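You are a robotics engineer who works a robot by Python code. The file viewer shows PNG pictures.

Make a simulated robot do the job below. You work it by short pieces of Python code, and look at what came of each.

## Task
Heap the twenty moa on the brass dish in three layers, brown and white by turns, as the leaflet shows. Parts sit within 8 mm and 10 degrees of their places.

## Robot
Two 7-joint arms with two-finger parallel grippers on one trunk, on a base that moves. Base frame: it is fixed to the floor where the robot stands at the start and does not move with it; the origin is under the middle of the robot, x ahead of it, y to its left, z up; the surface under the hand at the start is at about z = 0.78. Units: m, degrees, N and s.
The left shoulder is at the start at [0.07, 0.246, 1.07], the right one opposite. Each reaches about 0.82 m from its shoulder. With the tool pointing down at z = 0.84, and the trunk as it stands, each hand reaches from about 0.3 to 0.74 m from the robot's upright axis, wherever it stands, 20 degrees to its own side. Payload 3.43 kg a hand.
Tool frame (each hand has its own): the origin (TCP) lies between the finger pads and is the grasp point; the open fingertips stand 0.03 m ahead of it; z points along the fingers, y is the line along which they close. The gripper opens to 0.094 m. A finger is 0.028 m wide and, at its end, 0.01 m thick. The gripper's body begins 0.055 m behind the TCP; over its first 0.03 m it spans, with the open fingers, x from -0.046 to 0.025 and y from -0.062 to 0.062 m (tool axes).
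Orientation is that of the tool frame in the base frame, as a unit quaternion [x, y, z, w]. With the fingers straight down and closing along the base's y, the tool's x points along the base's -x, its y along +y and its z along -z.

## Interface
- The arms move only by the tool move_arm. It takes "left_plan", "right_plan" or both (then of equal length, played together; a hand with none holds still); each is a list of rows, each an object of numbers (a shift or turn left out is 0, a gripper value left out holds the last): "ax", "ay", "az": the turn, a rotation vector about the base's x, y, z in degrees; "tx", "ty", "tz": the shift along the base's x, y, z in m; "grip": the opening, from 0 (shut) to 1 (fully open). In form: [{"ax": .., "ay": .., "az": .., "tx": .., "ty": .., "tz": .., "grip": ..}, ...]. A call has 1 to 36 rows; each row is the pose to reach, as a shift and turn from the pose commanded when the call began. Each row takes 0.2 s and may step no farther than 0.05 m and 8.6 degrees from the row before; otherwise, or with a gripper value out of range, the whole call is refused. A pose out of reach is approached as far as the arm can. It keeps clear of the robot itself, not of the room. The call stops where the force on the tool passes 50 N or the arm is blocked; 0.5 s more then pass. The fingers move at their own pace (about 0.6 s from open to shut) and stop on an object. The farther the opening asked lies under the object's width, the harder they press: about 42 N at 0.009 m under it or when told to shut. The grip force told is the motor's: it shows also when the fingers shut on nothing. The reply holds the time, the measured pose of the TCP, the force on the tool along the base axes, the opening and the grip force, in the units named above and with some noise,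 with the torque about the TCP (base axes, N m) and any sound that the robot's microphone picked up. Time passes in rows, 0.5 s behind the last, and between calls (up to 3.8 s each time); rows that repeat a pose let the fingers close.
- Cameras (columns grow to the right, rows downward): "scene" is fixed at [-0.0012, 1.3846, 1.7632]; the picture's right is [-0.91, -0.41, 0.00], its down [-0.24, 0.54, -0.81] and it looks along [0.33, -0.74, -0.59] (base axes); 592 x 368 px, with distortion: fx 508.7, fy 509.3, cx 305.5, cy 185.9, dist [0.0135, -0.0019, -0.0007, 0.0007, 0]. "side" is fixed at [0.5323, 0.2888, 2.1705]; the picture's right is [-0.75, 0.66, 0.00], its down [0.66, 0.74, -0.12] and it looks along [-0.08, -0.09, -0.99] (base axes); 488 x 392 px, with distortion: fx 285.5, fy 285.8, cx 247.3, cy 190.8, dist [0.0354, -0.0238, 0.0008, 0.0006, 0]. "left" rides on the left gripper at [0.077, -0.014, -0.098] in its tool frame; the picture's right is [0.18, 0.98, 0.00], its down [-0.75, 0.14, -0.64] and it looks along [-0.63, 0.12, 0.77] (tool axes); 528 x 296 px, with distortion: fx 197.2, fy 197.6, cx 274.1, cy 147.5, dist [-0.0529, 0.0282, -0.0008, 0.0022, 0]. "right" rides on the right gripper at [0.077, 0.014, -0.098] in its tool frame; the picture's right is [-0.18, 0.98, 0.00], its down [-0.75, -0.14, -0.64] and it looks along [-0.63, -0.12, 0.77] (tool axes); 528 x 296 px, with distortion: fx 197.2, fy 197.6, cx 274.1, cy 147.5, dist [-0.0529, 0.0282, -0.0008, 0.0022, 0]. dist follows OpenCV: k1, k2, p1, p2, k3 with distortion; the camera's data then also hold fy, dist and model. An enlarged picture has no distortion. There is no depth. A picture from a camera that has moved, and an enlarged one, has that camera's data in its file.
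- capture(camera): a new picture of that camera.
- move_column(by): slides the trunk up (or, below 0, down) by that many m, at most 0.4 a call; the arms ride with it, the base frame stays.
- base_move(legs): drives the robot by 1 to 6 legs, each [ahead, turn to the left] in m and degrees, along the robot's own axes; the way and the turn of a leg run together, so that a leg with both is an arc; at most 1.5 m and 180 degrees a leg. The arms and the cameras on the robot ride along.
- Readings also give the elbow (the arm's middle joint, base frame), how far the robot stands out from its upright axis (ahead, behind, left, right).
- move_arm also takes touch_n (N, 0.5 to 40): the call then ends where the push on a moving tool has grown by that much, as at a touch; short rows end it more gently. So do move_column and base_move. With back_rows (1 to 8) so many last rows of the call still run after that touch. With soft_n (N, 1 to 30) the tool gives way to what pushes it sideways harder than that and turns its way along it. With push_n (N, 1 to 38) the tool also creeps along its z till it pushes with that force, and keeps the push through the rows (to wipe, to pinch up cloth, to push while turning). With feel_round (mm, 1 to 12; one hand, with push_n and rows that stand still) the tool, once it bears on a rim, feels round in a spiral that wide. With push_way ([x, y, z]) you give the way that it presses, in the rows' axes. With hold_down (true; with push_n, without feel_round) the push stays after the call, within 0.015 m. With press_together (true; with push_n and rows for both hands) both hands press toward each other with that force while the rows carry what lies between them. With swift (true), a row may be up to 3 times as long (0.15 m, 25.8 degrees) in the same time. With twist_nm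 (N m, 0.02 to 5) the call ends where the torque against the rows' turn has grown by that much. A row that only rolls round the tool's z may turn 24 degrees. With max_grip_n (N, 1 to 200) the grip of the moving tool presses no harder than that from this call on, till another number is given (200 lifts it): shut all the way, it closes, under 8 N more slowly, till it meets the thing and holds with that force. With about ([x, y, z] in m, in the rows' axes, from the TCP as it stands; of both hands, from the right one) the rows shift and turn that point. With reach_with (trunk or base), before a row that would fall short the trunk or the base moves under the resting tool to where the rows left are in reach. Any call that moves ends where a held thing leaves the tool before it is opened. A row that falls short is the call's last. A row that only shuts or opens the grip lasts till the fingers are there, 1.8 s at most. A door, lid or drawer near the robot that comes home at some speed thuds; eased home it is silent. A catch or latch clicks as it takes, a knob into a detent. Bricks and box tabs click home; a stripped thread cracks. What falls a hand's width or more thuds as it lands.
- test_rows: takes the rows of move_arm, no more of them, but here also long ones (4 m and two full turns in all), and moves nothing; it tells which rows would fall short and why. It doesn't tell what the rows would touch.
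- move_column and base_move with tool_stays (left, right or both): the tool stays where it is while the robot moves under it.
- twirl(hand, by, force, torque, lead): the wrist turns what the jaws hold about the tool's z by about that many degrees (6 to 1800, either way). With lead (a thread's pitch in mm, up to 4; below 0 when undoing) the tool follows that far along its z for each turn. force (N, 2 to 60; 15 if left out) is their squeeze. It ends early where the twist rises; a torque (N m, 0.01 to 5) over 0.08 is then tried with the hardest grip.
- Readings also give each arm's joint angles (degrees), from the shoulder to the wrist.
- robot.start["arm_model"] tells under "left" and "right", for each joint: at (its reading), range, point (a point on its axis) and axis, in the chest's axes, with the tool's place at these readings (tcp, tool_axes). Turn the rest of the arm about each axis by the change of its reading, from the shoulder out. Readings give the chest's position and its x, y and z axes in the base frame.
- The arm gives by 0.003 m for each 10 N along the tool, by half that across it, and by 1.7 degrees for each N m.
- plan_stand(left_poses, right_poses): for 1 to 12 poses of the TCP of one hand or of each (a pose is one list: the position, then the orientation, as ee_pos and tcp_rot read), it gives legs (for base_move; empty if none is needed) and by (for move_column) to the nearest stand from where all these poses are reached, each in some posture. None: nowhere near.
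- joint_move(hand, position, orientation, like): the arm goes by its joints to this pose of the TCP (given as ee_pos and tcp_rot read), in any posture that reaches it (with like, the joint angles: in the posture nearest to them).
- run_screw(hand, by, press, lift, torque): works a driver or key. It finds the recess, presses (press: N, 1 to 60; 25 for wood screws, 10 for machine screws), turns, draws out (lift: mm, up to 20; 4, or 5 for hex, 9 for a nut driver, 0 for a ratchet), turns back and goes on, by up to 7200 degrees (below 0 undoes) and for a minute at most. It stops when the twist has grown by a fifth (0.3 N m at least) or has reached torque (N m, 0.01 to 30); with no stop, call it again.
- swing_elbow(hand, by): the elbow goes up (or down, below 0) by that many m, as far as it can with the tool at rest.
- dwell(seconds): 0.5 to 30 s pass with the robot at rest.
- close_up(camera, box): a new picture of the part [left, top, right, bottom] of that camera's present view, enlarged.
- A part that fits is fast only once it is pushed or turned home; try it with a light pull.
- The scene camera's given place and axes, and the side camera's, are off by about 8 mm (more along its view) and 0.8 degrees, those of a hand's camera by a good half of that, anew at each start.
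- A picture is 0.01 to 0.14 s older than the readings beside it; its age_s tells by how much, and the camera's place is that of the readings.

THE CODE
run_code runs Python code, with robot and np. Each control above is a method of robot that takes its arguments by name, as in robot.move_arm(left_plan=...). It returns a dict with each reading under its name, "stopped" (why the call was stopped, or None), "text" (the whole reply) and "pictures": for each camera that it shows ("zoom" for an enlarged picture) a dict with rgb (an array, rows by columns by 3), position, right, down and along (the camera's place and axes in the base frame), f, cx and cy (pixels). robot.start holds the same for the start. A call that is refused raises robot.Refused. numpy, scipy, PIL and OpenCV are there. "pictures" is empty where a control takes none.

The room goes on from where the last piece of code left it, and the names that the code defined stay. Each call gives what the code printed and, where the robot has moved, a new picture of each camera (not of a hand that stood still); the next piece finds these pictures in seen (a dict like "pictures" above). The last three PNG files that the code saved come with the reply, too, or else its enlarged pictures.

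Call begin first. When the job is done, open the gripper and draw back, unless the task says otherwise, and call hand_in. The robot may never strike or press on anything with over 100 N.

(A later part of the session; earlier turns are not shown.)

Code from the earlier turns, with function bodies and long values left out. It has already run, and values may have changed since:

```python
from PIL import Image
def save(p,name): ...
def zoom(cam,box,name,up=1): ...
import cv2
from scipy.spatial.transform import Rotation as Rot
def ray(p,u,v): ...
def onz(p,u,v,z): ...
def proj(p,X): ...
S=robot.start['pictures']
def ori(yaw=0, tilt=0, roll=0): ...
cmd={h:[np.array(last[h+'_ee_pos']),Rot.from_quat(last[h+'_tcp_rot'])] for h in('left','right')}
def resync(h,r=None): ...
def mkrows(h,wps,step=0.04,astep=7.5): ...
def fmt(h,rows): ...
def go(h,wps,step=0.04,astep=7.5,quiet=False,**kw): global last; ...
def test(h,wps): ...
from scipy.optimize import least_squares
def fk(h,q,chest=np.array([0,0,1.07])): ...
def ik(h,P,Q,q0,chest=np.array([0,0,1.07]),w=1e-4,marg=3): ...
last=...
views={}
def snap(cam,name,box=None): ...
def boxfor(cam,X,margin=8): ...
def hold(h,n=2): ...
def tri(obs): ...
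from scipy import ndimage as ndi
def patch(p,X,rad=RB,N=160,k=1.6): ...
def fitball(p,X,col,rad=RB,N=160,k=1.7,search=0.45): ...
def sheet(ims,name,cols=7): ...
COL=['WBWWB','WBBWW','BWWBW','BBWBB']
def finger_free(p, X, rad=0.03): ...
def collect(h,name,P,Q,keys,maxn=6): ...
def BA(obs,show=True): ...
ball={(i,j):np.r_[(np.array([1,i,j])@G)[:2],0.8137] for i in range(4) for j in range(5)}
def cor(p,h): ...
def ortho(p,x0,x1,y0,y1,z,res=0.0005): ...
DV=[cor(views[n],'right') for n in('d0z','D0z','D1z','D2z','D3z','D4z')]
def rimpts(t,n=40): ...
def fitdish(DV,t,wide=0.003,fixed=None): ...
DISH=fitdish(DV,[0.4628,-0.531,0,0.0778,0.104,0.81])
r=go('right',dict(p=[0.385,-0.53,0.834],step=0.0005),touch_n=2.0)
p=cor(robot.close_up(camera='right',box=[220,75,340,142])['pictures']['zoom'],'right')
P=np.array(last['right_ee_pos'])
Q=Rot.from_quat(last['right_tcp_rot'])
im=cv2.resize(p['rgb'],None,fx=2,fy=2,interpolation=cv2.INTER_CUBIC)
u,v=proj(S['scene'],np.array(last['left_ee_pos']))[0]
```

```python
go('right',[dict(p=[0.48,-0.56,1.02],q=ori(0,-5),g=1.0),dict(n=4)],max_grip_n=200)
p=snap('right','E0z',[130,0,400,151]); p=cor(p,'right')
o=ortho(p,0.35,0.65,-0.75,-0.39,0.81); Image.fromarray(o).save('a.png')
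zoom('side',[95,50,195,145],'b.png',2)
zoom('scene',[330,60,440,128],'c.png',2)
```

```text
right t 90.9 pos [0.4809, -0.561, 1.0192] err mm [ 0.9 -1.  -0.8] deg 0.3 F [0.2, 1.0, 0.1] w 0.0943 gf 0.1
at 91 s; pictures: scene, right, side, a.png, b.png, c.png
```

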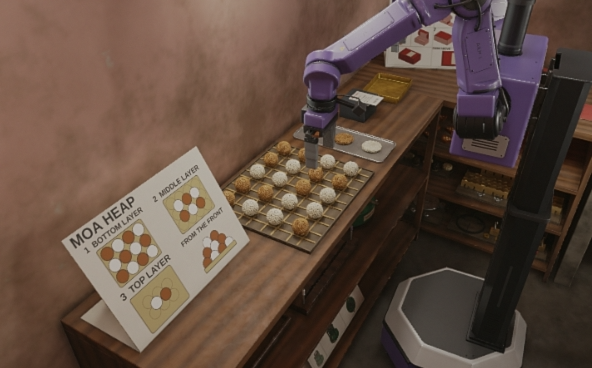

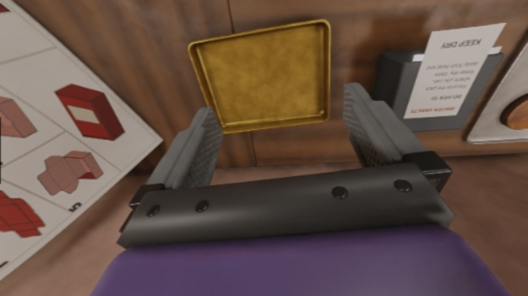

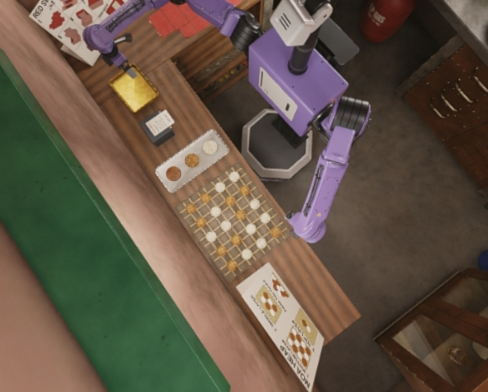

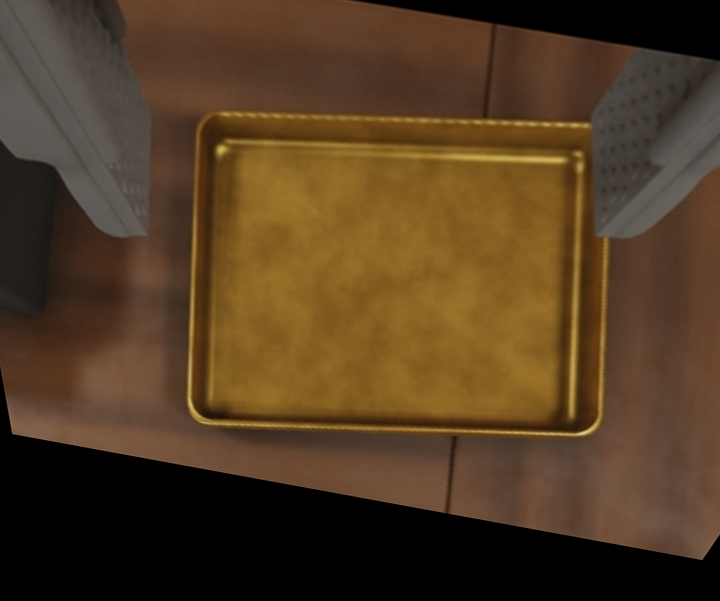

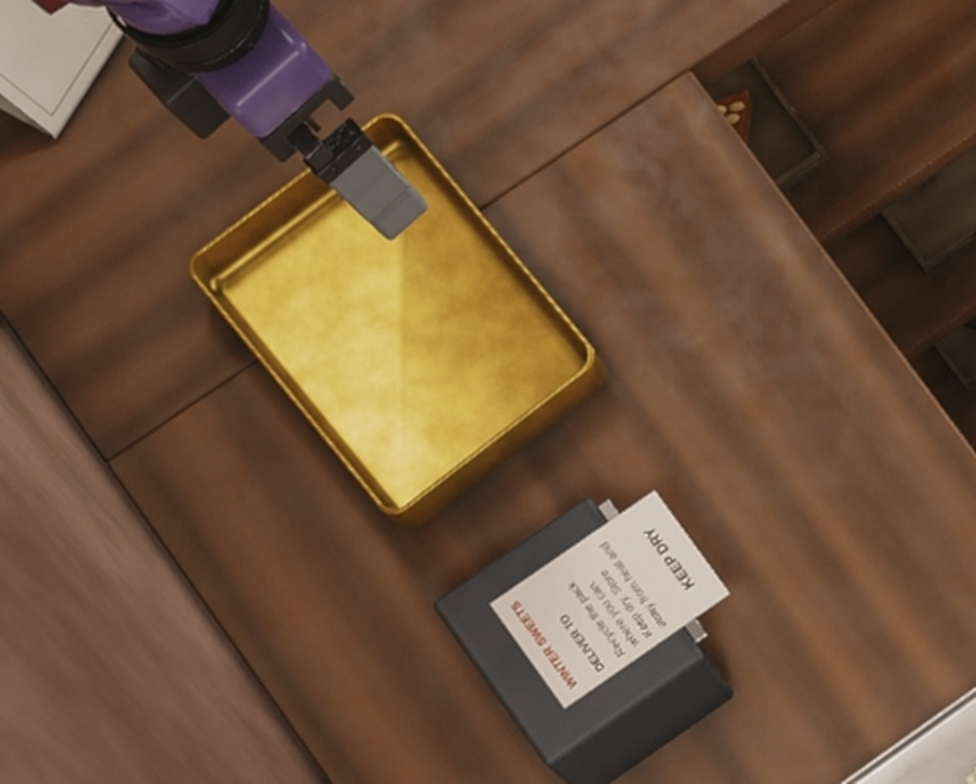

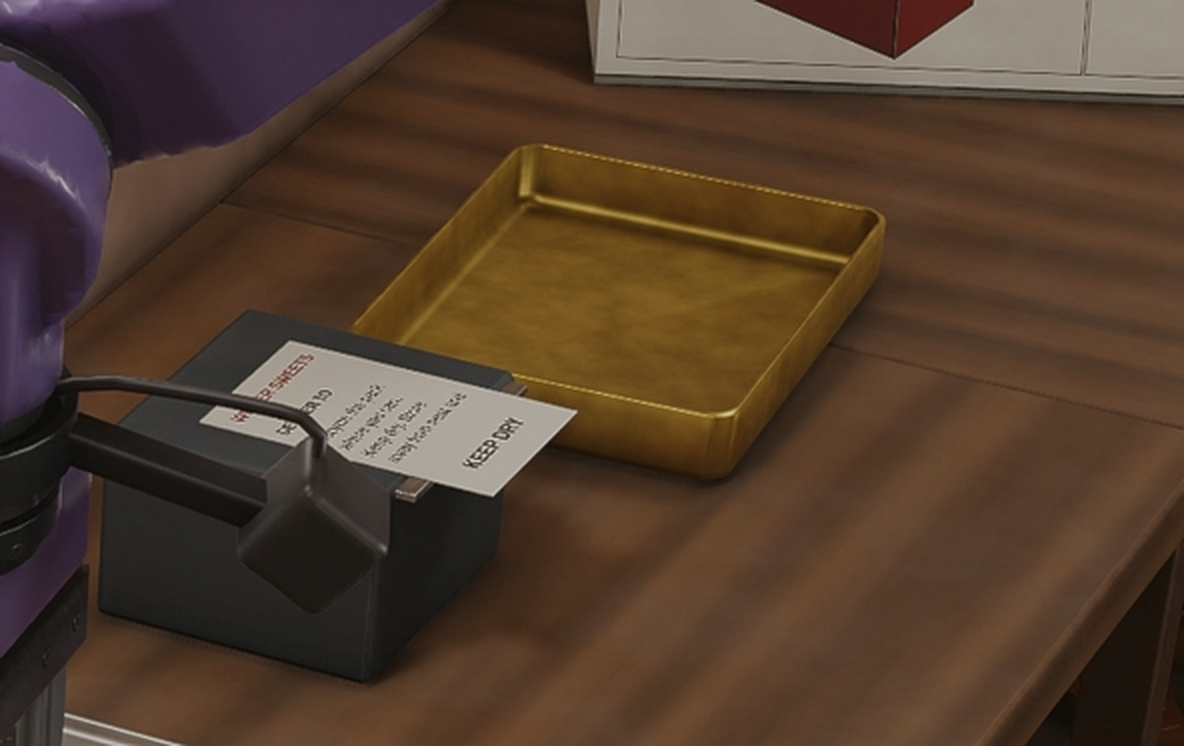

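```python
DISH0=DISH.copy()
p=cor(views['E0z'],'right')
DISH=fitdish([p],[0.5135,-0.5895,np.radians(-2),*DISH0[3:]],fixed=3)
print('moved',DISH[:2]-DISH0[:2],np.linalg.norm(DISH[:2]-DISH0[:2]))
r=robot.dwell(seconds=5); print(r['text'][-300:])
p=cor(snap('right','E1z',[130,0,400,151]),'right')
DISH=fitdish([p],DISH,fixed=3)
```

```text
dish [ 0.513  -0.5893 -0.0319  0.0774  0.1029  0.8101] deg -1.83 147 res mm 0.22
0 [-0.2, -0.2, -0.2, -0.1]
moved [ 0.05045912 -0.05913655] 0.07773836902161783
1.0, 33.4]
right_elbow: [0.1625, -0.5162, 1.2243]
trunk travel left (down, up): [-0.746, 0.094]
robot x, y, heading: [-0.0029, 0.0012, 0.1]
stands out: [0.555, 0.272, 0.482, 0.622]
chest position: [0.0001, -0.0001, 1.1665]
chest axes: [[1.0, 0.0, -0.0001], [0.0, 1.0, 0.0001], [0.0001, -0.0001, 1.0]]
dish [ 0.5128 -0.5893 -0.0318  0.0774  0.1029  0.8101] deg -1.82 147 res mm 0.22
0 [-0.2, -0.2, -0.2, -0.1]
at 96 s; pictures: scene, side, 201_zoom.png
```

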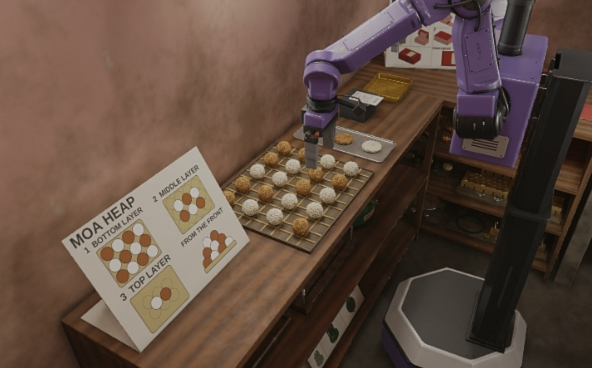

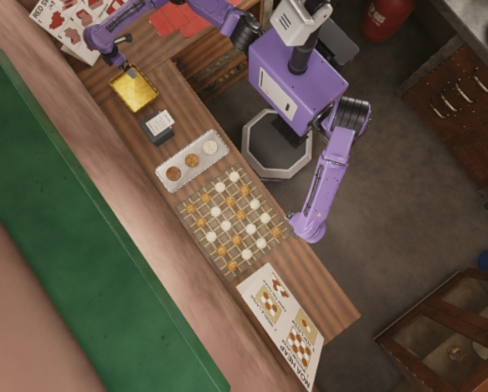

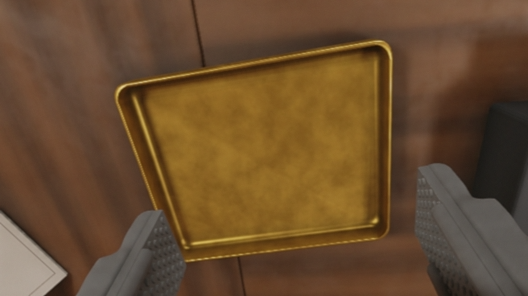

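```python
def dishpt(x,y,z,D=None):
    D=DISH if D is None else D; a=D[2]
    return np.array([D[0]+x*np.cos(a)-y*np.sin(a),D[1]+x*np.sin(a)+y*np.cos(a),z])
yaw=90+np.degrees(DISH[2])
print(test('right',[dict(p=dishpt(-DISH[3],0,0.9),q=ori(yaw)),dict(p=dishpt(-DISH[3],0,0.825))]))
go('right',[dict(p=dishpt(-DISH[3],0,0.92),q=ori(yaw),g=0.0),dict(p=dishpt(-DISH[3],0,0.86),step=0.02),dict(p=dishpt(-DISH[3],0,0.848),step=0.006),dict(n=3)])
r=go('right',dict(p=dishpt(-DISH[3],0,0.834),step=0.0005),touch_n=2.0)
go('right',[dict(p=dishpt(-DISH[3],0,0.855),step=0.01),dict(g=0.3,n=3)])
```

```text
every row is in reach
right t 100.0 pos [0.4354, -0.5873, 0.8491] err mm [ 0.  -0.4  1.1] deg 0.1 F [-1.2, -0.2, 0.6] w 0.0 gf 32.6
STOPPED stopped in row 19 (right hand): the force on the tool changed by as much as was asked; the commanded pose now lies on the row's line, as far along as the tool got
right t 104.3 pos [0.4351, -0.5874, 0.8395] err mm [0. 0. 0.] deg 0.0 F [-0.2, -0.3, 1.8] w 0.0 gf 32.3
right t 105.5 pos [0.4359, -0.5848, 0.8559] err mm [0.5 2.1 0.9] deg 0.0 F [-0.2, -0.3, 0.3] w 0.0281 gf 0.1
at 106 s; pictures: scene, right, side
```

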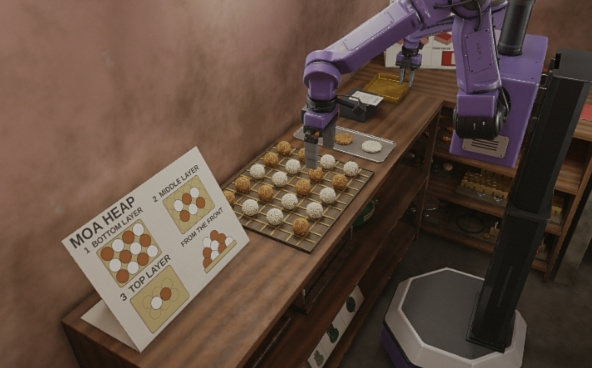

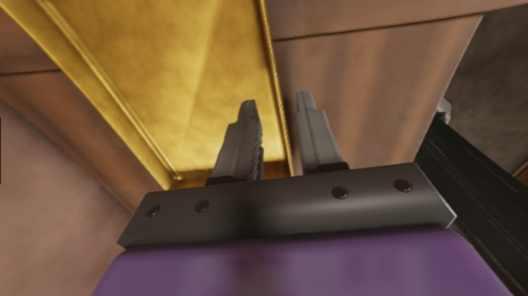

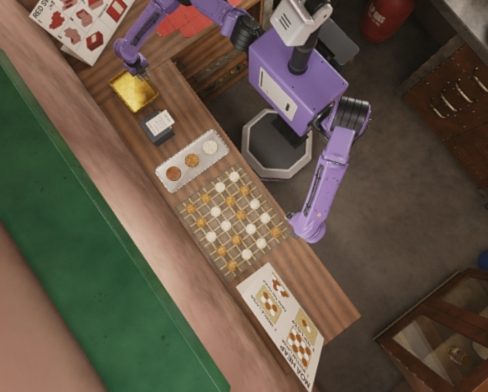

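```python
def settle(h,tol=0.0007,tries=2):
    # bring the measured pose onto the wanted one, and keep cmd[] as the wanted pose
    global last
    for i in range(tries+1):
        r=robot.dwell(seconds=0.5); last=r
        P=np.array(r[h+'_ee_pos']); Q=Rot.from_quat(r[h+'_tcp_rot'])
        want=[cmd[h][0].copy(),cmd[h][1]]
        e=P-want[0]; ea=np.degrees((Q*want[1].inv()).magnitude())
        if (np.linalg.norm(e)<tol and ea<0.5) or i==tries: return e
        if np.linalg.norm(e)>0.01: raise RuntimeError('far off %s'%e)
        cmd[h]=[P,Q]; go(h,dict(p=want[0],q=want[1]),quiet=True)
print(settle('right'))
go('right',[dict(p=dishpt(-DISH[3]+0.0003,0,0.825),step=0.006)],touch_n=4)
r=go('right',[dict(g=0.0,n=6)],max_grip_n=20)
mid=(DISH0[:2]+DISH[:2])/2
tgt=np.array([mid[0]-DISH[3],mid[1],0.8255])
r=go('right',[dict(p=tgt,q=ori(90),step=0.004),dict(n=2)],touch_n=12)
r=go('right',[dict(g=0.3,n=4)],max_grip_n=200)
go('right',[dict(p=tgt+[0,0,0.08],step=0.015),dict(p=[0.46,-0.55,1.02],q=ori(0,-5),g=1.0),dict(n=3)])
p=cor(snap('right','E2z',[130,0,400,151]),'right')
DISH1=DISH.copy()
DISH=fitdish([p],[*mid,0,*DISH0[3:]],fixed=3,wide=0.005)
print(np.linalg.norm(DISH[:2]-DISH0[:2]),np.linalg.norm(DISH[:2]-DISH1[:2]))
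```

```text
[ 0.00033805 -0.0013285  -0.0011    ]
right t 110.2 pos [0.436, -0.5872, 0.8244] err mm [ 0.3 -0.3 -0.6] deg 0.4 F [-0.9, 0.1, 0.3] w 0.0281 gf 0.0
right t 112.5 pos [0.4356, -0.5868, 0.8245] err mm [-0.1  0.1 -0.5] deg 0.3 F [0.2, -0.3, 0.8] w 0.0029 gf 20.8
right t 115.4 pos [0.4117, -0.5614, 0.8252] err mm [ 1.5 -1.6 -0.3] deg 0.5 F [1.4, -2.8, 2.3] w 0.0029 gf 21.3
right t 116.5 pos [0.4118, -0.5614, 0.825] err mm [ 1.6 -1.6 -0.5] deg 0.3 F [-0.3, 0.5, 1.0] w 0.0278 gf 0.0
right t 121.0 pos [0.46, -0.5513, 1.0199] err mm [ 0.  -1.3 -0.1] deg 0.5 F [0.5, -0.4, 0.3] w 0.0937 gf 0.1
dish [ 0.4896 -0.5618 -0.0112  0.0774  0.1029  0.8101] deg -0.64 160 res mm 0.36
0 [0.3, 0.4, 0.4, 0.4]
0.041642477613138745 0.03593191623669618
at 121 s; pictures: scene, right, side, 218_zoom.png
```

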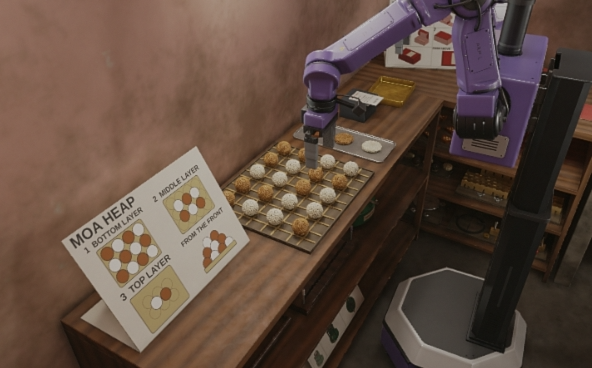

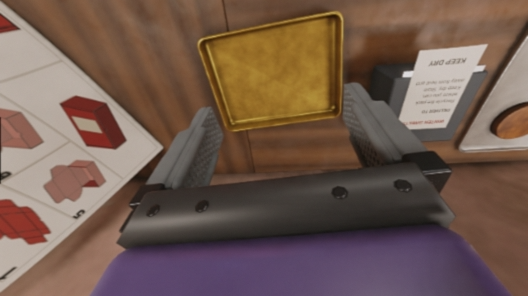

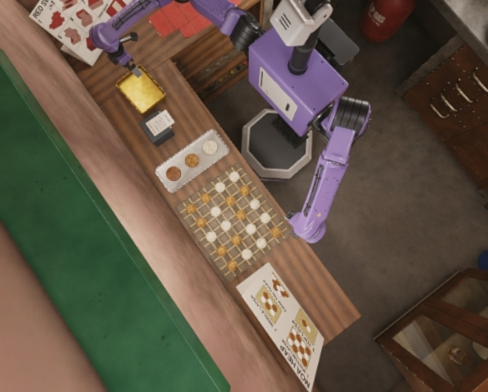

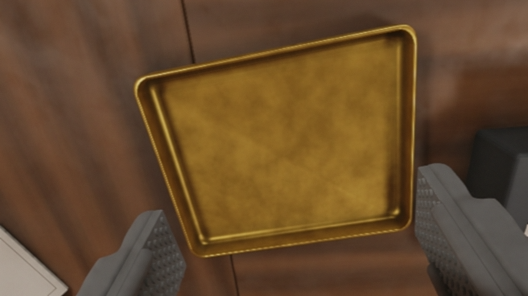

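```python
RB=0.0243; ZR=0.8137; ZF=0.7838
def measure(h,X,col,zknown=None,w=1.9):
    full=cor(robot.capture(camera=h)['pictures'][h],h)
    u,v=proj(full,X)[0]; D=np.linalg.norm(X-full['position']); rp=max(197*RB/D*w,25)
    b=[max(0,u-rp*1.3),max(0,v-rp),min(528,u+rp*1.3),min(296,v+rp)]
    p=cor(robot.close_up(camera=h,box=[int(x) for x in b])['pictures']['zoom'],h)
    f=fitball2(p,X,col)
    if f is None: return None
    f['Xr']=f['o']+f['d']*RB/np.sin(f['ang'])
    f['X']=f['o']+f['d']*(zknown-f['o'][2])/f['d'][2] if zknown else f['Xr']
    f['pic']=p
    return f
import inspect
src_fit='''
def fitball2(p,X,col,rad=0.0243,N=160,k=1.7,search=0.45,rr_rng=0.05):
    im,valid,(o,d,e1,e2,fv),r0=patch(p,X,rad,N,k)
    f=cv2.GaussianBlur(im,(0,0),1.0).astype(float)+3
    if col=='W': sc=np.log(f[...,2])
    else: sc=np.log(np.clip(f[...,0]-1.3*f[...,2],0,None)+25)
    sc=cv2.GaussianBlur(sc,(0,0),1.0)
    gx=cv2.Sobel(sc,cv2.CV_64F,1,0)/8; gy=cv2.Sobel(sc,cv2.CV_64F,0,1)/8
    vv=ndi.binary_erosion(valid,iterations=5,border_value=1); gx*=vv; gy*=vv
    th=np.linspace(0,2*np.pi,90,endpoint=False); c,s=np.cos(th),np.sin(th)
    c0=(N-1)/2; best=(-1e9,)
    offs=np.arange(-search*r0,search*r0+.1,1.5); ox,oy=np.meshgrid(offs,offs); ox=ox.ravel(); oy=oy.ravel()
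    gxs=cv2.GaussianBlur(gx,(0,0),1.2); gys=cv2.GaussianBlur(gy,(0,0),1.2)
    for rr in r0*np.linspace(1-rr_rng,1+rr_rng,5):
        xs=np.clip(np.round(c0+ox[:,None]+rr*c),0,N-1).astype(int); ys=np.clip(np.round(c0+oy[:,None]+rr*s),0,N-1).astype(int)
        g=-(gxs[ys,xs]*c+gys[ys,xs]*s); v=np.tanh(g/0.04).mean(1); j=v.argmax()
        if v[j]>best[0]: best=(v[j],c0+ox[j],c0+oy[j],rr)
    _,cx,cy,rr=best
    for it in range(2):
        rs=rr+np.arange(-4,4.1,0.25)
        xs=cx+rs[None]*c[:,None]; ys=cy+rs[None]*s[:,None]
        g=-(ndi.map_coordinates(gx,[ys,xs],order=1)*c[:,None]+ndi.map_coordinates(gy,[ys,xs],order=1)*s[:,None])
        j=g.argmax(1); ok=(g.max(1)>0.02)&(j>0)&(j<len(rs)-1)
        px=xs[np.arange(90),j][ok]; py=ys[np.arange(90),j][ok]
        if ok.sum()<15: return None
        sol=least_squares(lambda t:np.hypot(px-t[0],py-t[1])-t[2],[cx,cy,rr],loss='cauchy',f_scale=1.0); cx,cy,rr=sol.x
    inl=(np.abs(sol.fun)<1.8).sum()/90
    dd=d+(cx-c0)/fv*e1+(cy-c0)/fv*e2; dd/=np.linalg.norm(dd)
    vis=im.copy()
    for a,b in zip(px,py): vis[int(round(b))%N,int(round(a))%N]=(0,255,0)
    cv2.circle(vis,(int(cx*16),int(cy*16)),int(rr*16),(255,0,0),1,cv2.LINE_AA,4)
    return dict(o=o,d=dd,ang=np.arctan(rr/fv),inl=inl,score=best[0],vis=vis)
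'''
exec(src_fit)
X=ball[(0,0)]; Q=ori(0)
go('right',[dict(p=[0.45,-0.1,1.0],q=Q,g=0.78),dict(p=X+[0,0,0.15]),dict(p=X+[0,0,0.075],step=0.02),dict(n=2)])
print(settle('right'))
f=measure('right',X,'W',ZR); print(f['X'],f['Xr'],X,f['inl']); sheet([f['vis']],'a.png',1)
```

```text
right t 125.8 pos [0.4316, 0.0779, 0.887] err mm [ 0.6 -1.4 -1.7] deg 0.4 F [0.6, 0.3, 0.0] w 0.073 gf 0.2
[ 0.00104548 -0.00029491 -0.0012    ]
[0.4316467  0.07870881 0.8137    ] [0.4316926  0.07870144 0.81359022] [0.43095452 0.07929491 0.8137    ] 0.8444444444444444
at 129 s; pictures: scene, right, side, a.png
```

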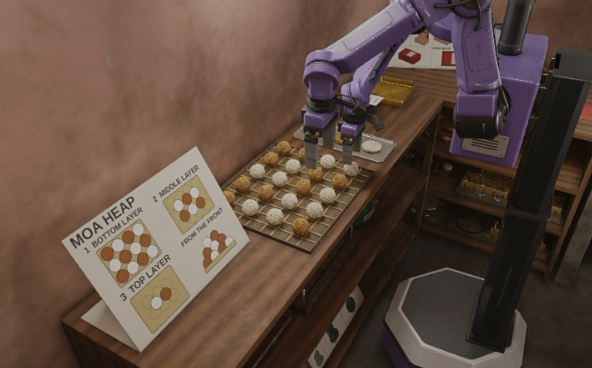

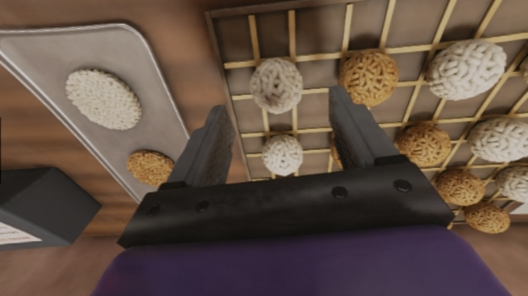

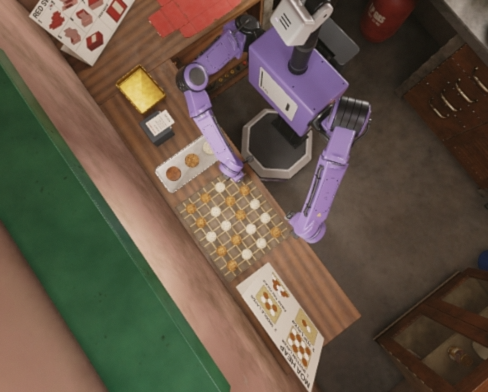

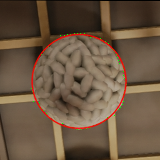

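```python
X=(f['X']+ball[(0,0)])/2
go('right',[dict(p=X+[0,0,0.045],step=0.015,g=0.66),dict(p=X+[0,0,0.024],step=0.007),dict(n=2)])
r=go('right',dict(g=0.0,n=3),max_grip_n=5); print(r['text'])
r=go('right',[dict(p=X+[0,0,0.04],step=0.008),dict(p=X+[0,0,0.14],step=0.025),dict(n=2)])
def held(h,col,show=None):
    r=robot.dwell(seconds=0.5); P=np.array(r[h+'_ee_pos']); Q=Rot.from_quat(r[h+'_tcp_rot'])
    f=measure(h,P+Q.apply([0,0,0.024]),col)
    if f is None: return None
    # the ball's centre lies in the tool's mid plane y=0
    f['t']=Q.inv().apply(f['Xr']-P); return f
f=held('right','W'); print(np.round(f['t']*1e3,1),f['inl']); sheet([f['vis']],'a.png',1); save(f['pic'],'b.png')
```

```text
right t 130.3 pos [0.4313, 0.0794, 0.838] err mm [-0.   0.4  0.3] deg 0.2 F [-0.1, 1.4, 0.7] w 0.0619 gf 0.2
right t 132.1 pos [0.4309, 0.0794, 0.8377] err mm [-0.4  0.4  0. ] deg 0.2 F [-1.2, 0.4, 0.6] w 0.0488 gf 5.3
time_s: 132.1
left_ee_pos: [0.3987, 0.4205, 1.0999]
left_tcp_rot: [0.001, 1.0, -0.001, 0.002]
left_ft_force: [0.0, 0.1, -0.3]
left_mean force: [-0.07, -0.27, 0.01]
left_moment: [-0.01, -0.03, -0.02]
left_grip_width: 0.0944
left_gripper_force: 0.1
left_joint angles: [168.7, -1.4, -31.0, 113.9, 26.9, -67.3, -16.4]
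left_elbow: [0.1532, 0.2532, 1.4481]
right_ee_pos: [0.4309, 0.0794, 0.8377]
right_tcp_rot: [-0.001, 1.0, 0.0, 0.001]
right_ft_force: [-1.2, 0.4, 0.6]
right_mean force: [-0.12, -0.08, -0.08]
right_moment: [-0.01, 0.0, 0.02]
right_grip_width: 0.0488
right_gripper_force: 5.3
right_joint angles: [101.6, -5.5, 54.4, 83.8, -53.7, -65.5, 97.5]
right_elbow: [0.3535, -0.1975, 1.2069]
right joints allow a turn about the tool's z of: [90.0, -280.0]
trunk travel left (down, up): [-0.746, 0.094]
robot x, y, heading: [-0.0029, 0.0012, 0.1]
stands out: [0.482, 0.272, 0.483, 0.309]
chest position: [0.0006, 0.0004, 1.1667]
chest axes: [[1.0, 0.0, -0.0002], [0.0, 1.0, -0.0002], [0.0002, 0.0002, 1.0]]
right t 134.0 pos [0.4299, 0.0788, 0.9535] err mm [-1.4 -0.2 -0.2] deg 0.2 F [0.5, 0.5, 0.4] w 0.0488 gf 5.1
[ 1.6 -3.1 37.3] 0.5111111111111111
at 135 s; pictures: scene, right, side, a.png, b.png
```

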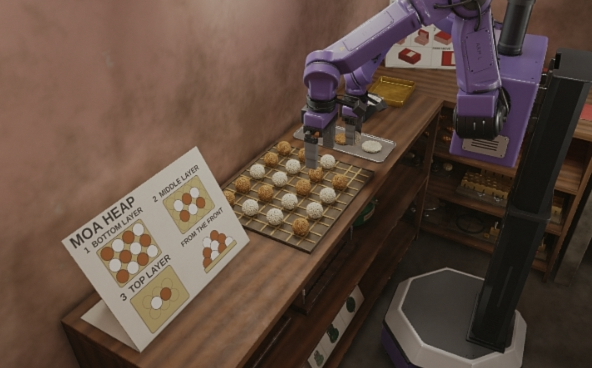

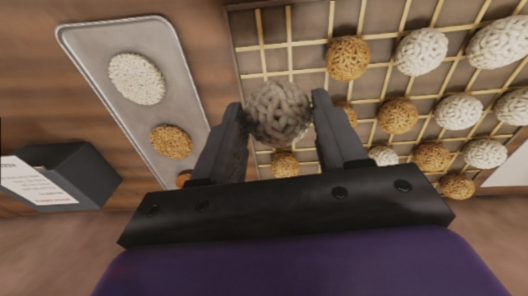

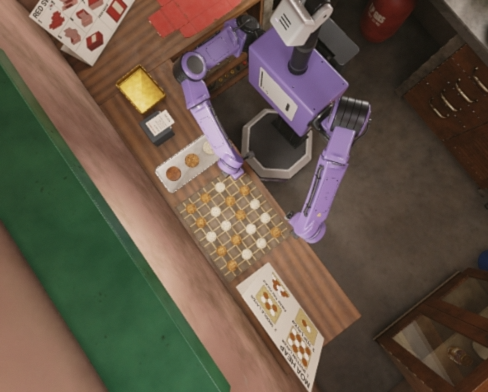

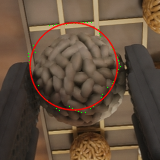

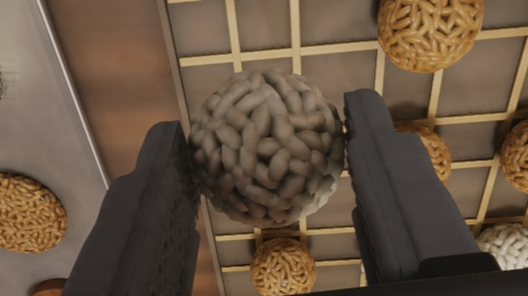

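```python
RB=0.0245; PITCH=0.0503; HOFF=np.array([0,0,0.024]); ZB=ZF+RB
def tcp(X,Q): return np.array(X)-Q.apply(HOFF)
def lookpose(): return dishpt(-0.012,0.008,1.02),ori(0,0)
def checkdish(name=None,upd=True):
    global DISH
    p=cor(robot.close_up(camera='right',box=[140,0,400,146])['pictures']['zoom'],'right')
    D=fitdish([p],DISH,fixed=3,wide=0.004)
    if name: save(p,name)
    return D,p
P,Q=lookpose()
go('right',[dict(p=[0.44,0.05,1.0],step=0.03),dict(p=P,q=Q,step=0.03),dict(n=3)])
D,p=checkdish('a.png')
```

```text
right t 139.8 pos [0.4781, -0.5545, 1.0202] err mm [ 0.4 -0.8  0.2] deg 0.2 F [0.2, 0.0, -1.0] w 0.0488 gf 5.2
dish [ 0.4905 -0.5624 -0.0125  0.0774  0.1029  0.8101] deg -0.72 93 res mm 0.16
0 [0.1, 0.2, 0.2, 0.1]
at 140 s; pictures: scene, right, side, a.png
```

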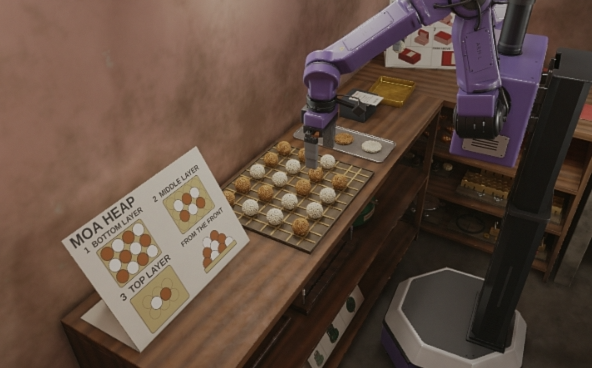

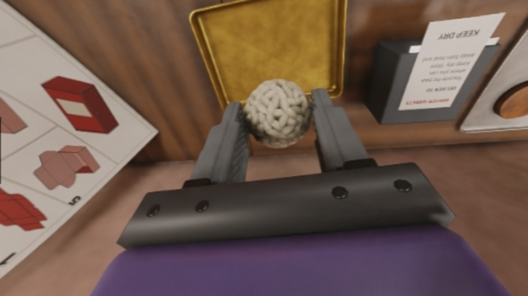

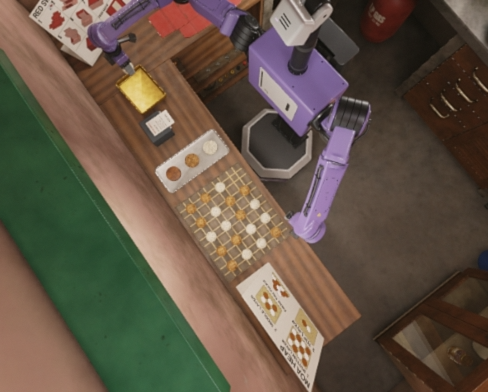

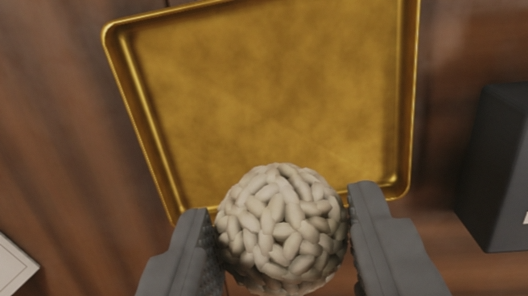

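```python
DISH[:3]=(DISH[:3]+D[:3])/2
dy=np.degrees(DISH[2])
Q=ori(dy,0,-24)
X=dishpt(0.0497,-0.0750,ZB); Xs=dishpt(0.0455,-0.0705,ZB)
print(test('right',[dict(p=tcp(Xs+[0,0,0.1],Q),q=Q),dict(p=tcp(X,Q))]))
go('right',[dict(p=tcp(Xs+[0,0,0.08],Q),q=Q,step=0.03),dict(p=tcp(Xs+[0,0,0.035],Q),step=0.015),dict(n=2)])
print(settle('right',0.001))
go('right',[dict(p=tcp(Xs+[0,0,0.004],Q),step=0.006),dict(p=tcp(X+[0,0,0.003],Q),step=0.002),dict(n=2)],touch_n=3)
r=go('right',[dict(p=tcp(X+[0,0,0.0003],Q),step=0.001),dict(n=3)],touch_n=2.5); print(r.get('right_mean force'))
```

```text
every row is in reach
right t 142.1 pos [0.5358, -0.6251, 0.8636] err mm [ 1.  -1.7 -1.6] deg 0.4 F [-0.1, -0.3, -0.9] w 0.0488 gf 5.1
[ 0.00016912 -0.00151137 -0.00202509]
right t 147.7 pos [0.5376, -0.6299, 0.8342] err mm [-1.4 -2.   1. ] deg 0.3 F [0.1, -0.2, 0.4] w 0.0488 gf 4.9
right t 149.1 pos [0.5378, -0.6293, 0.8318] err mm [-1.2 -1.4  1.3] deg 0.3 F [0.4, -0.5, 0.7] w 0.0488 gf 5.0
[0.13, 0.07, 1.61]
at 149 s; pictures: scene, right, side
```

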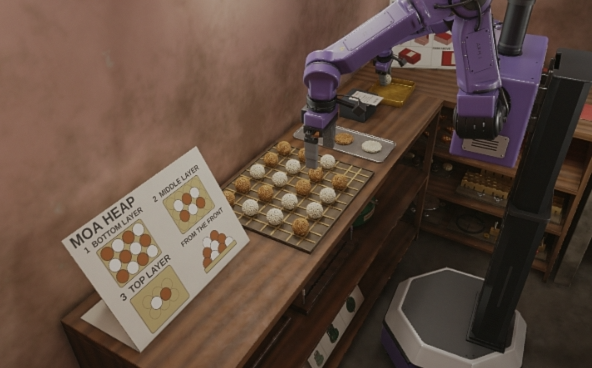

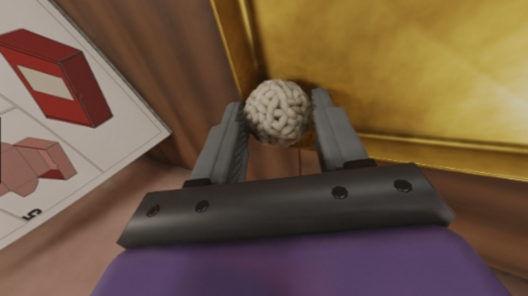

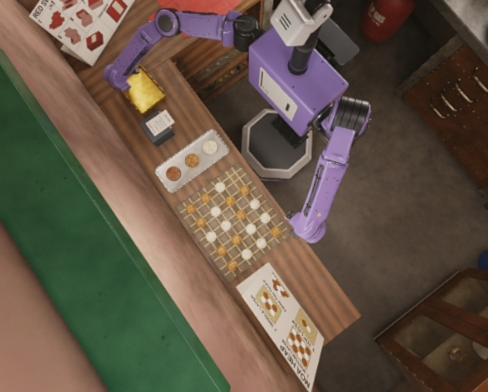

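```python
r=go('right',dict(g=0.62,n=4))
P=cmd['right'][0]; Q=cmd['right'][1]
go('right',[dict(p=P-Q.apply([0,0,0.02]),step=0.005),dict(p=P-Q.apply([0,0,0.06]),step=0.015),dict(g=1.0,p=lookpose()[0],q=ori(0,-5)),dict(n=3)])
def todish(X):
    a=DISH[2]; d=X[:2]-DISH[:2]; return np.array([d[0]*np.cos(a)+d[1]*np.sin(a),-d[0]*np.sin(a)+d[1]*np.cos(a),X[2]])
D,p=checkdish('a.png')
f=measure('right',X,'W',ZB); print(todish(f['X']),todish(f['Xr']),f['inl']); sheet([f['vis']],'b.png',1)
robot.dwell(seconds=4)
f=measure('right',X,'W',ZB); print(todish(f['X']),todish(f['Xr']),f['inl'])
```

```text
right t 150.3 pos [0.5385, -0.629, 0.8296] err mm [-0.5 -1.1 -0.9] deg 0.3 F [0.2, 0.2, -0.1] w 0.0579 gf 0.0
right t 153.6 pos [0.4759, -0.5569, 1.02] err mm [-2.3 -2.9  0. ] deg 0.3 F [0.2, -0.3, -0.5] w 0.0939 gf 0.1
dish [ 0.4893 -0.5616 -0.0111  0.0774  0.1029  0.8101] deg -0.64 147 res mm 0.57
0 [0.4, 0.6, 0.5, 0.8]
[ 0.04901371 -0.07622204  0.8083    ] [ 0.04783593 -0.07535598  0.81125356] 1.0
[ 0.04895533 -0.0765432   0.8083    ] [ 0.04778853 -0.0756798   0.81123247] 1.0
at 158 s; pictures: scene, right, side, a.png, b.png
```

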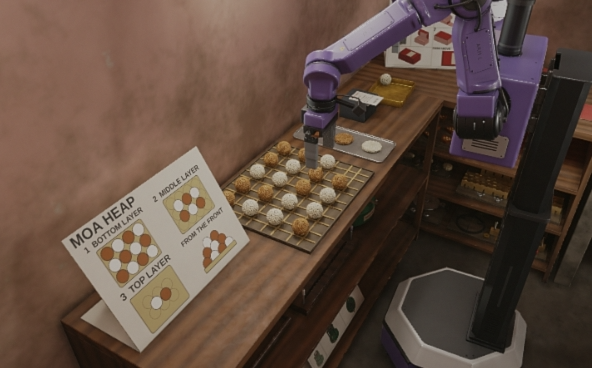

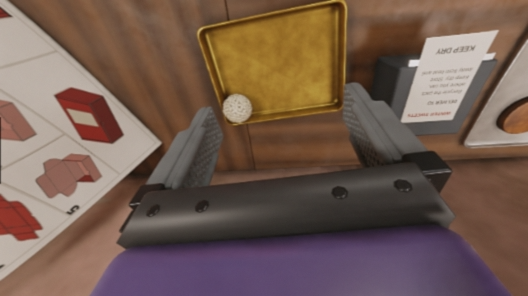

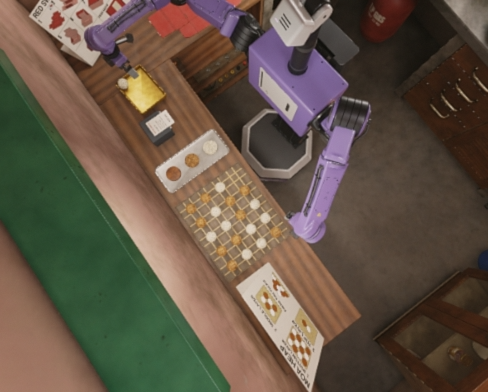

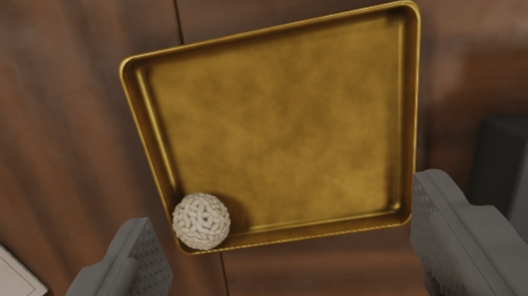

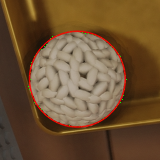

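```python
def rd(h,n=4):
    return np.mean([robot.dwell(seconds=0.5)[h+'_ee_pos'] for i in range(n)],0)
w=cmd['right'][0].copy()
for i in range(4): print(np.round(1e3*(np.array(robot.dwell(seconds=0.5)['right_ee_pos'])-w),1))
for d in([0.002,0,0],[0,0.002,0],[0,0.001,0],[0,0,0.001],[0,0,-0.001],[0,-0.001,0],[0,0.001,0]):
    robot.move_arm(right_plan=[dict(tx=d[0],ty=d[1],tz=d[2])]*2); print(d,np.round(1e3*(rd('right',2)-w),1))
```

```text
[-2.  -2.8 -0.2]
[-2.  -2.8 -0.2]
[-2.  -2.8 -0.2]
[-2.  -2.8 -0.2]
[0.002, 0, 0] [ 0.7 -1.6 -0.6]
[0, 0.002, 0] [ 1.6  0.8 -0.8]
[0, 0.001, 0] [ 1.5  2.2 -0.2]
[0, 0, 0.001] [1.6 3.2 1. ]
[0, 0, -0.001] [1.8 3.  0.6]
[0, -0.001, 0] [2.1 1.5 1.6]
[0, 0.001, 0] [2.1 1.  0.2]
at 170 s; pictures: scene, right, side
```

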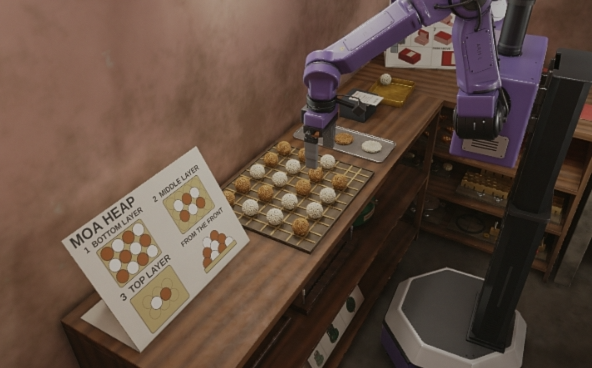

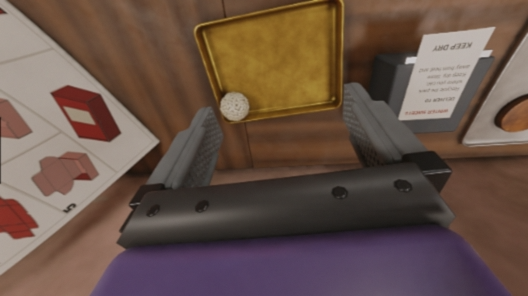

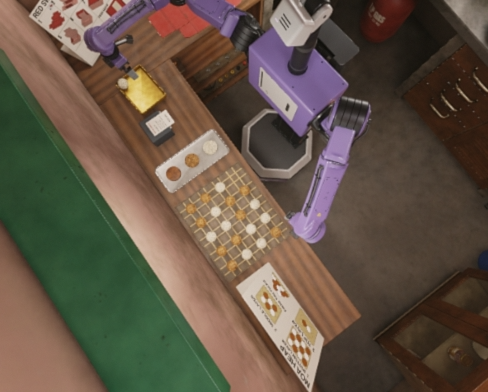

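```python
def learn(h,k=0.5):
    e=np.array(last[h+'_ee_pos'])-cmd[h][0]
    if np.linalg.norm(e)>0.008: raise RuntimeError('hand is off its aim by %s'%e)
    cmd[h][0]=cmd[h][0]+k*e
    er=(Rot.from_quat(last[h+'_tcp_rot'])*cmd[h][1].inv()).as_rotvec()
    cmd[h][1]=Rot.from_rotvec(0.3*er)*cmd[h][1]
def must(h,wps,**kw):
    r=go(h,wps,quiet=True,**kw)
    if r['stopped'] or 'out of reach' in r['text']: raise RuntimeError(r['text'])
    return r
rack={(i,j):COL[i][j] for i in range(4) for j in range(5)}; rack[(0,0)]=None
VIS=[]
def pick(h,k,Q=None,depth=0.024,via=None,up=0.16):
    global HOFF
    Q=Q or ori(0); X0=ball[k]; col=rack[k]; assert col
    ax=Q.apply([0,0,1.]); 
    wps=(via or [])+[dict(p=X0+[0,0,up]-ax*0.0,q=Q,g=0.74),dict(p=X0-ax*0.075,step=0.025),dict(n=2)]
    must(h,wps); learn(h)
    f=measure(h,X0,col,ZR); VIS.append(f['vis'])
    e=f['X']-X0
    if np.linalg.norm(e)>0.005 or f['inl']<0.4: raise RuntimeError('ball not as expected %s %s'%(e,f['inl']))
    X=X0+0.5*e
    must(h,[dict(p=X-ax*0.045,step=0.015,g=0.66),dict(p=X-ax*depth,step=0.007),dict(n=2)])
    r=must(h,dict(g=0.0,n=3),max_grip_n=5)
    off=Rot.from_quat(r[h+'_tcp_rot']).inv().apply(X-np.array(r[h+'_ee_pos']))
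    r=must(h,[dict(p=X-ax*depth+[0,0,0.016],step=0.008),dict(p=X+[0,0,up],step=0.03)])
    w=r[h+'_grip_width']; print('picked',k,col,'seen off mm',np.round(e*1e3,1),'inl %.2f'%f['inl'],'in hand',np.round(off*1e3,1),'w',w)
    if not 0.046<w<0.052: raise RuntimeError('no ball in hand')
    HOFF=np.array([off[0],0,off[2]]); rack[k]=None
    return col
heap={(0,2,3):'W'}
def want(key): 
    l,i,j=key
    return 'WB'[j] if l==2 else 'BW'[(i+j)%2]
def place_xyz(key):
    l,i,j=key; dz=np.sqrt((2*RB)**2-PITCH**2/2)
    return np.array([(i-(2-l)/2)*PITCH,((3-l)/2-j)*PITCH,ZB+l*dz])
def todishpose():
    P,Q=lookpose()
    must('right',[dict(p=[0.44,0.0,1.0],q=ori(0),step=0.03),dict(p=dishpt(-0.03,0.008,1.02),q=ori(0,-0),step=0.035),dict(n=3)]); learn('right')
    D,p=checkdish()
    if np.linalg.norm(D[:2]-DISH[:2])>0.003 or abs(D[2]-DISH[2])>0.025: 
        save(p,'dish.png'); raise RuntimeError('dish moved')
    DISH[:3]=0.7*DISH[:3]+0.3*D[:3]
    return p
def place(key,col,yaw,roll,off=(0,0,0),side=(0,0),tilt=0,g=0.615,rel=True):
    assert want(key)==col and key not in heap
    Q=ori(np.degrees(DISH[2])+yaw,tilt,roll)
    x=place_xyz(key)+off; X=dishpt(*x); Xs=dishpt(x[0]+side[0],x[1]+side[1],x[2])
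    t=test('right',[dict(p=tcp(Xs+[0,0,0.1],Q),q=Q),dict(p=tcp(X,Q))])
    if 'short' in t: raise RuntimeError(t)
    must('right',[dict(p=tcp(Xs+[0,0,0.11],Q),q=Q,step=0.03),dict(p=tcp(Xs+[0,0,0.055],Q),step=0.018),dict(n=2)]); learn('right',0.6)
    r=go('right',[dict(p=tcp(Xs+[0,0,0.03],Q),step=0.005),dict(p=tcp(Xs+[0,0,0.005],Q),step=0.003),dict(p=tcp(X+[0,0,0.004],Q),step=0.002),dict(n=2)],touch_n=2.5,quiet=True)
    if r['stopped']: raise RuntimeError('touched early at %s'%np.round(1e3*(np.array(r['right_ee_pos'])-tcp(X,Q)),1))
    learn('right',0.5)
    r=go('right',[dict(p=tcp(X+[0,0,0.0008],Q),step=0.001),dict(n=3)],touch_n=2.5,quiet=True)
    print('set',key,col,'err mm',np.round(1e3*(np.array(r['right_ee_pos'])-tcp(X,Q)),1),'F',r.get('right_mean force',r['right_ft_force']),'w',r['right_grip_width'])
    if rel: release(key,col,g)
def release(key,col,g=0.615):
    must('right',dict(g=g,n=4)); heap[key]=col
    P,Q=cmd['right']
    must('right',[dict(p=P-Q.apply([0,0,0.02]),step=0.004),dict(p=P-Q.apply([0,0,0.05])+[0,0,0.01],step=0.015),dict(p=P-Q.apply([0,0,0.05])+[0,0,0.05],step=0.03),dict(g=1.0,p=dishpt(-0.012,0.008,1.03),q=ori(0,-5)),dict(n=3)]); learn('right')
def survey(name='s.png',keys=None):
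    D,p=checkdish(); 
    top=max(k[0] for k in heap); im=cv2.resize(p['rgb'],None,fx=2,fy=2,interpolation=cv2.INTER_CUBIC); out=[]
    for key in sorted(heap):
        if keys is not None and key not in keys: continue
        if keys is None and key[0]<top: continue
        x=place_xyz(key); X=dishpt(*x,D=D)
        f=fitball2(p,X,heap[key],search=0.35)
        u,v=proj(p,X)[0]; cv2.drawMarker(im,(int(2*u),int(2*v)),(0,0,255),cv2.MARKER_CROSS,14,1)
        th=np.linspace(0,2*np.pi,48); d=X-p['position']; d/=np.linalg.norm(d); e1=np.cross(d,[1,0,0]); e1/=np.linalg.norm(e1); e2=np.cross(d,e1)
        for u,v in proj(p,X+RB*(np.cos(th)[:,None]*e1+np.sin(th)[:,None]*e2)): cv2.circle(im,(int(2*u),int(2*v)),1,(0,255,255),-1)
        if f:
            Xm=f['o']+f['d']*(x[2]-f['o'][2])/f['d'][2]; out.append('%s%s (%.1f,%.1f) %.1f'%(key,heap[key],*(1e3*(Xm-X)[:2]),f['inl']))
    print('; '.join(out)); Image.fromarray(im).save(name)
import io,contextlib
_fd=fitdish
def fitdish(*a,**k):
    b=io.StringIO()
    with contextlib.redirect_stdout(b): t=_fd(*a,**k)
    print(b.getvalue().split('\n')[0]); return t
VIA=[dict(p=[0.44,-0.05,1.0],q=ori(0),g=0.74)]
c=pick('right',(0,1),via=VIA)
todishpose()
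place((0,2,0),c,0,24,off=(-0.0005,-0.0005,0),side=(-0.004,-0.004))
survey(); sheet(VIS[-1:],'b.png',1)
```

```text
right t 175.6 pos [0.4399, 0.1636, 0.8879] err mm [ 1.7  2.9 -0.8] deg 0.2 F [-0.3, 0.2, -0.7] w 0.0697 gf 0.0
picked (0, 1) B seen off mm [-0.7  0.3  0. ] inl 0.92 in hand [ 1.  -1.  25.5] w 0.0485
right t 185.6 pos [0.4618, -0.5536, 1.0251] err mm [1.6 0.2 5.1] deg 0.4 F [0.1, 0.3, -0.5] w 0.0485 gf 8.2
dish [ 0.489  -0.5615 -0.0071  0.0774  0.1029  0.8101] deg -0.41 112 res mm 0.19
right t 188.0 pos [0.5374, -0.4992, 0.8843] err mm [ 0.3  2.7 -2.3] deg 0.2 F [-0.6, -1.3, -0.1] w 0.0485 gf 8.0
set (0, 2, 0) B err mm [ 0.  -1.7  1.4] F [0.13, -0.27, -0.24] w 0.0485
dish [ 0.4897 -0.5612 -0.0112  0.0774  0.1029  0.8101] deg -0.64 145 res mm 0.18
(0, 2, 0)B (6.3,9.3) 0.4; (0, 2, 3)W (-1.4,-1.1) 1.0
at 198 s; pictures: scene, right, side, s.png, b.png
```

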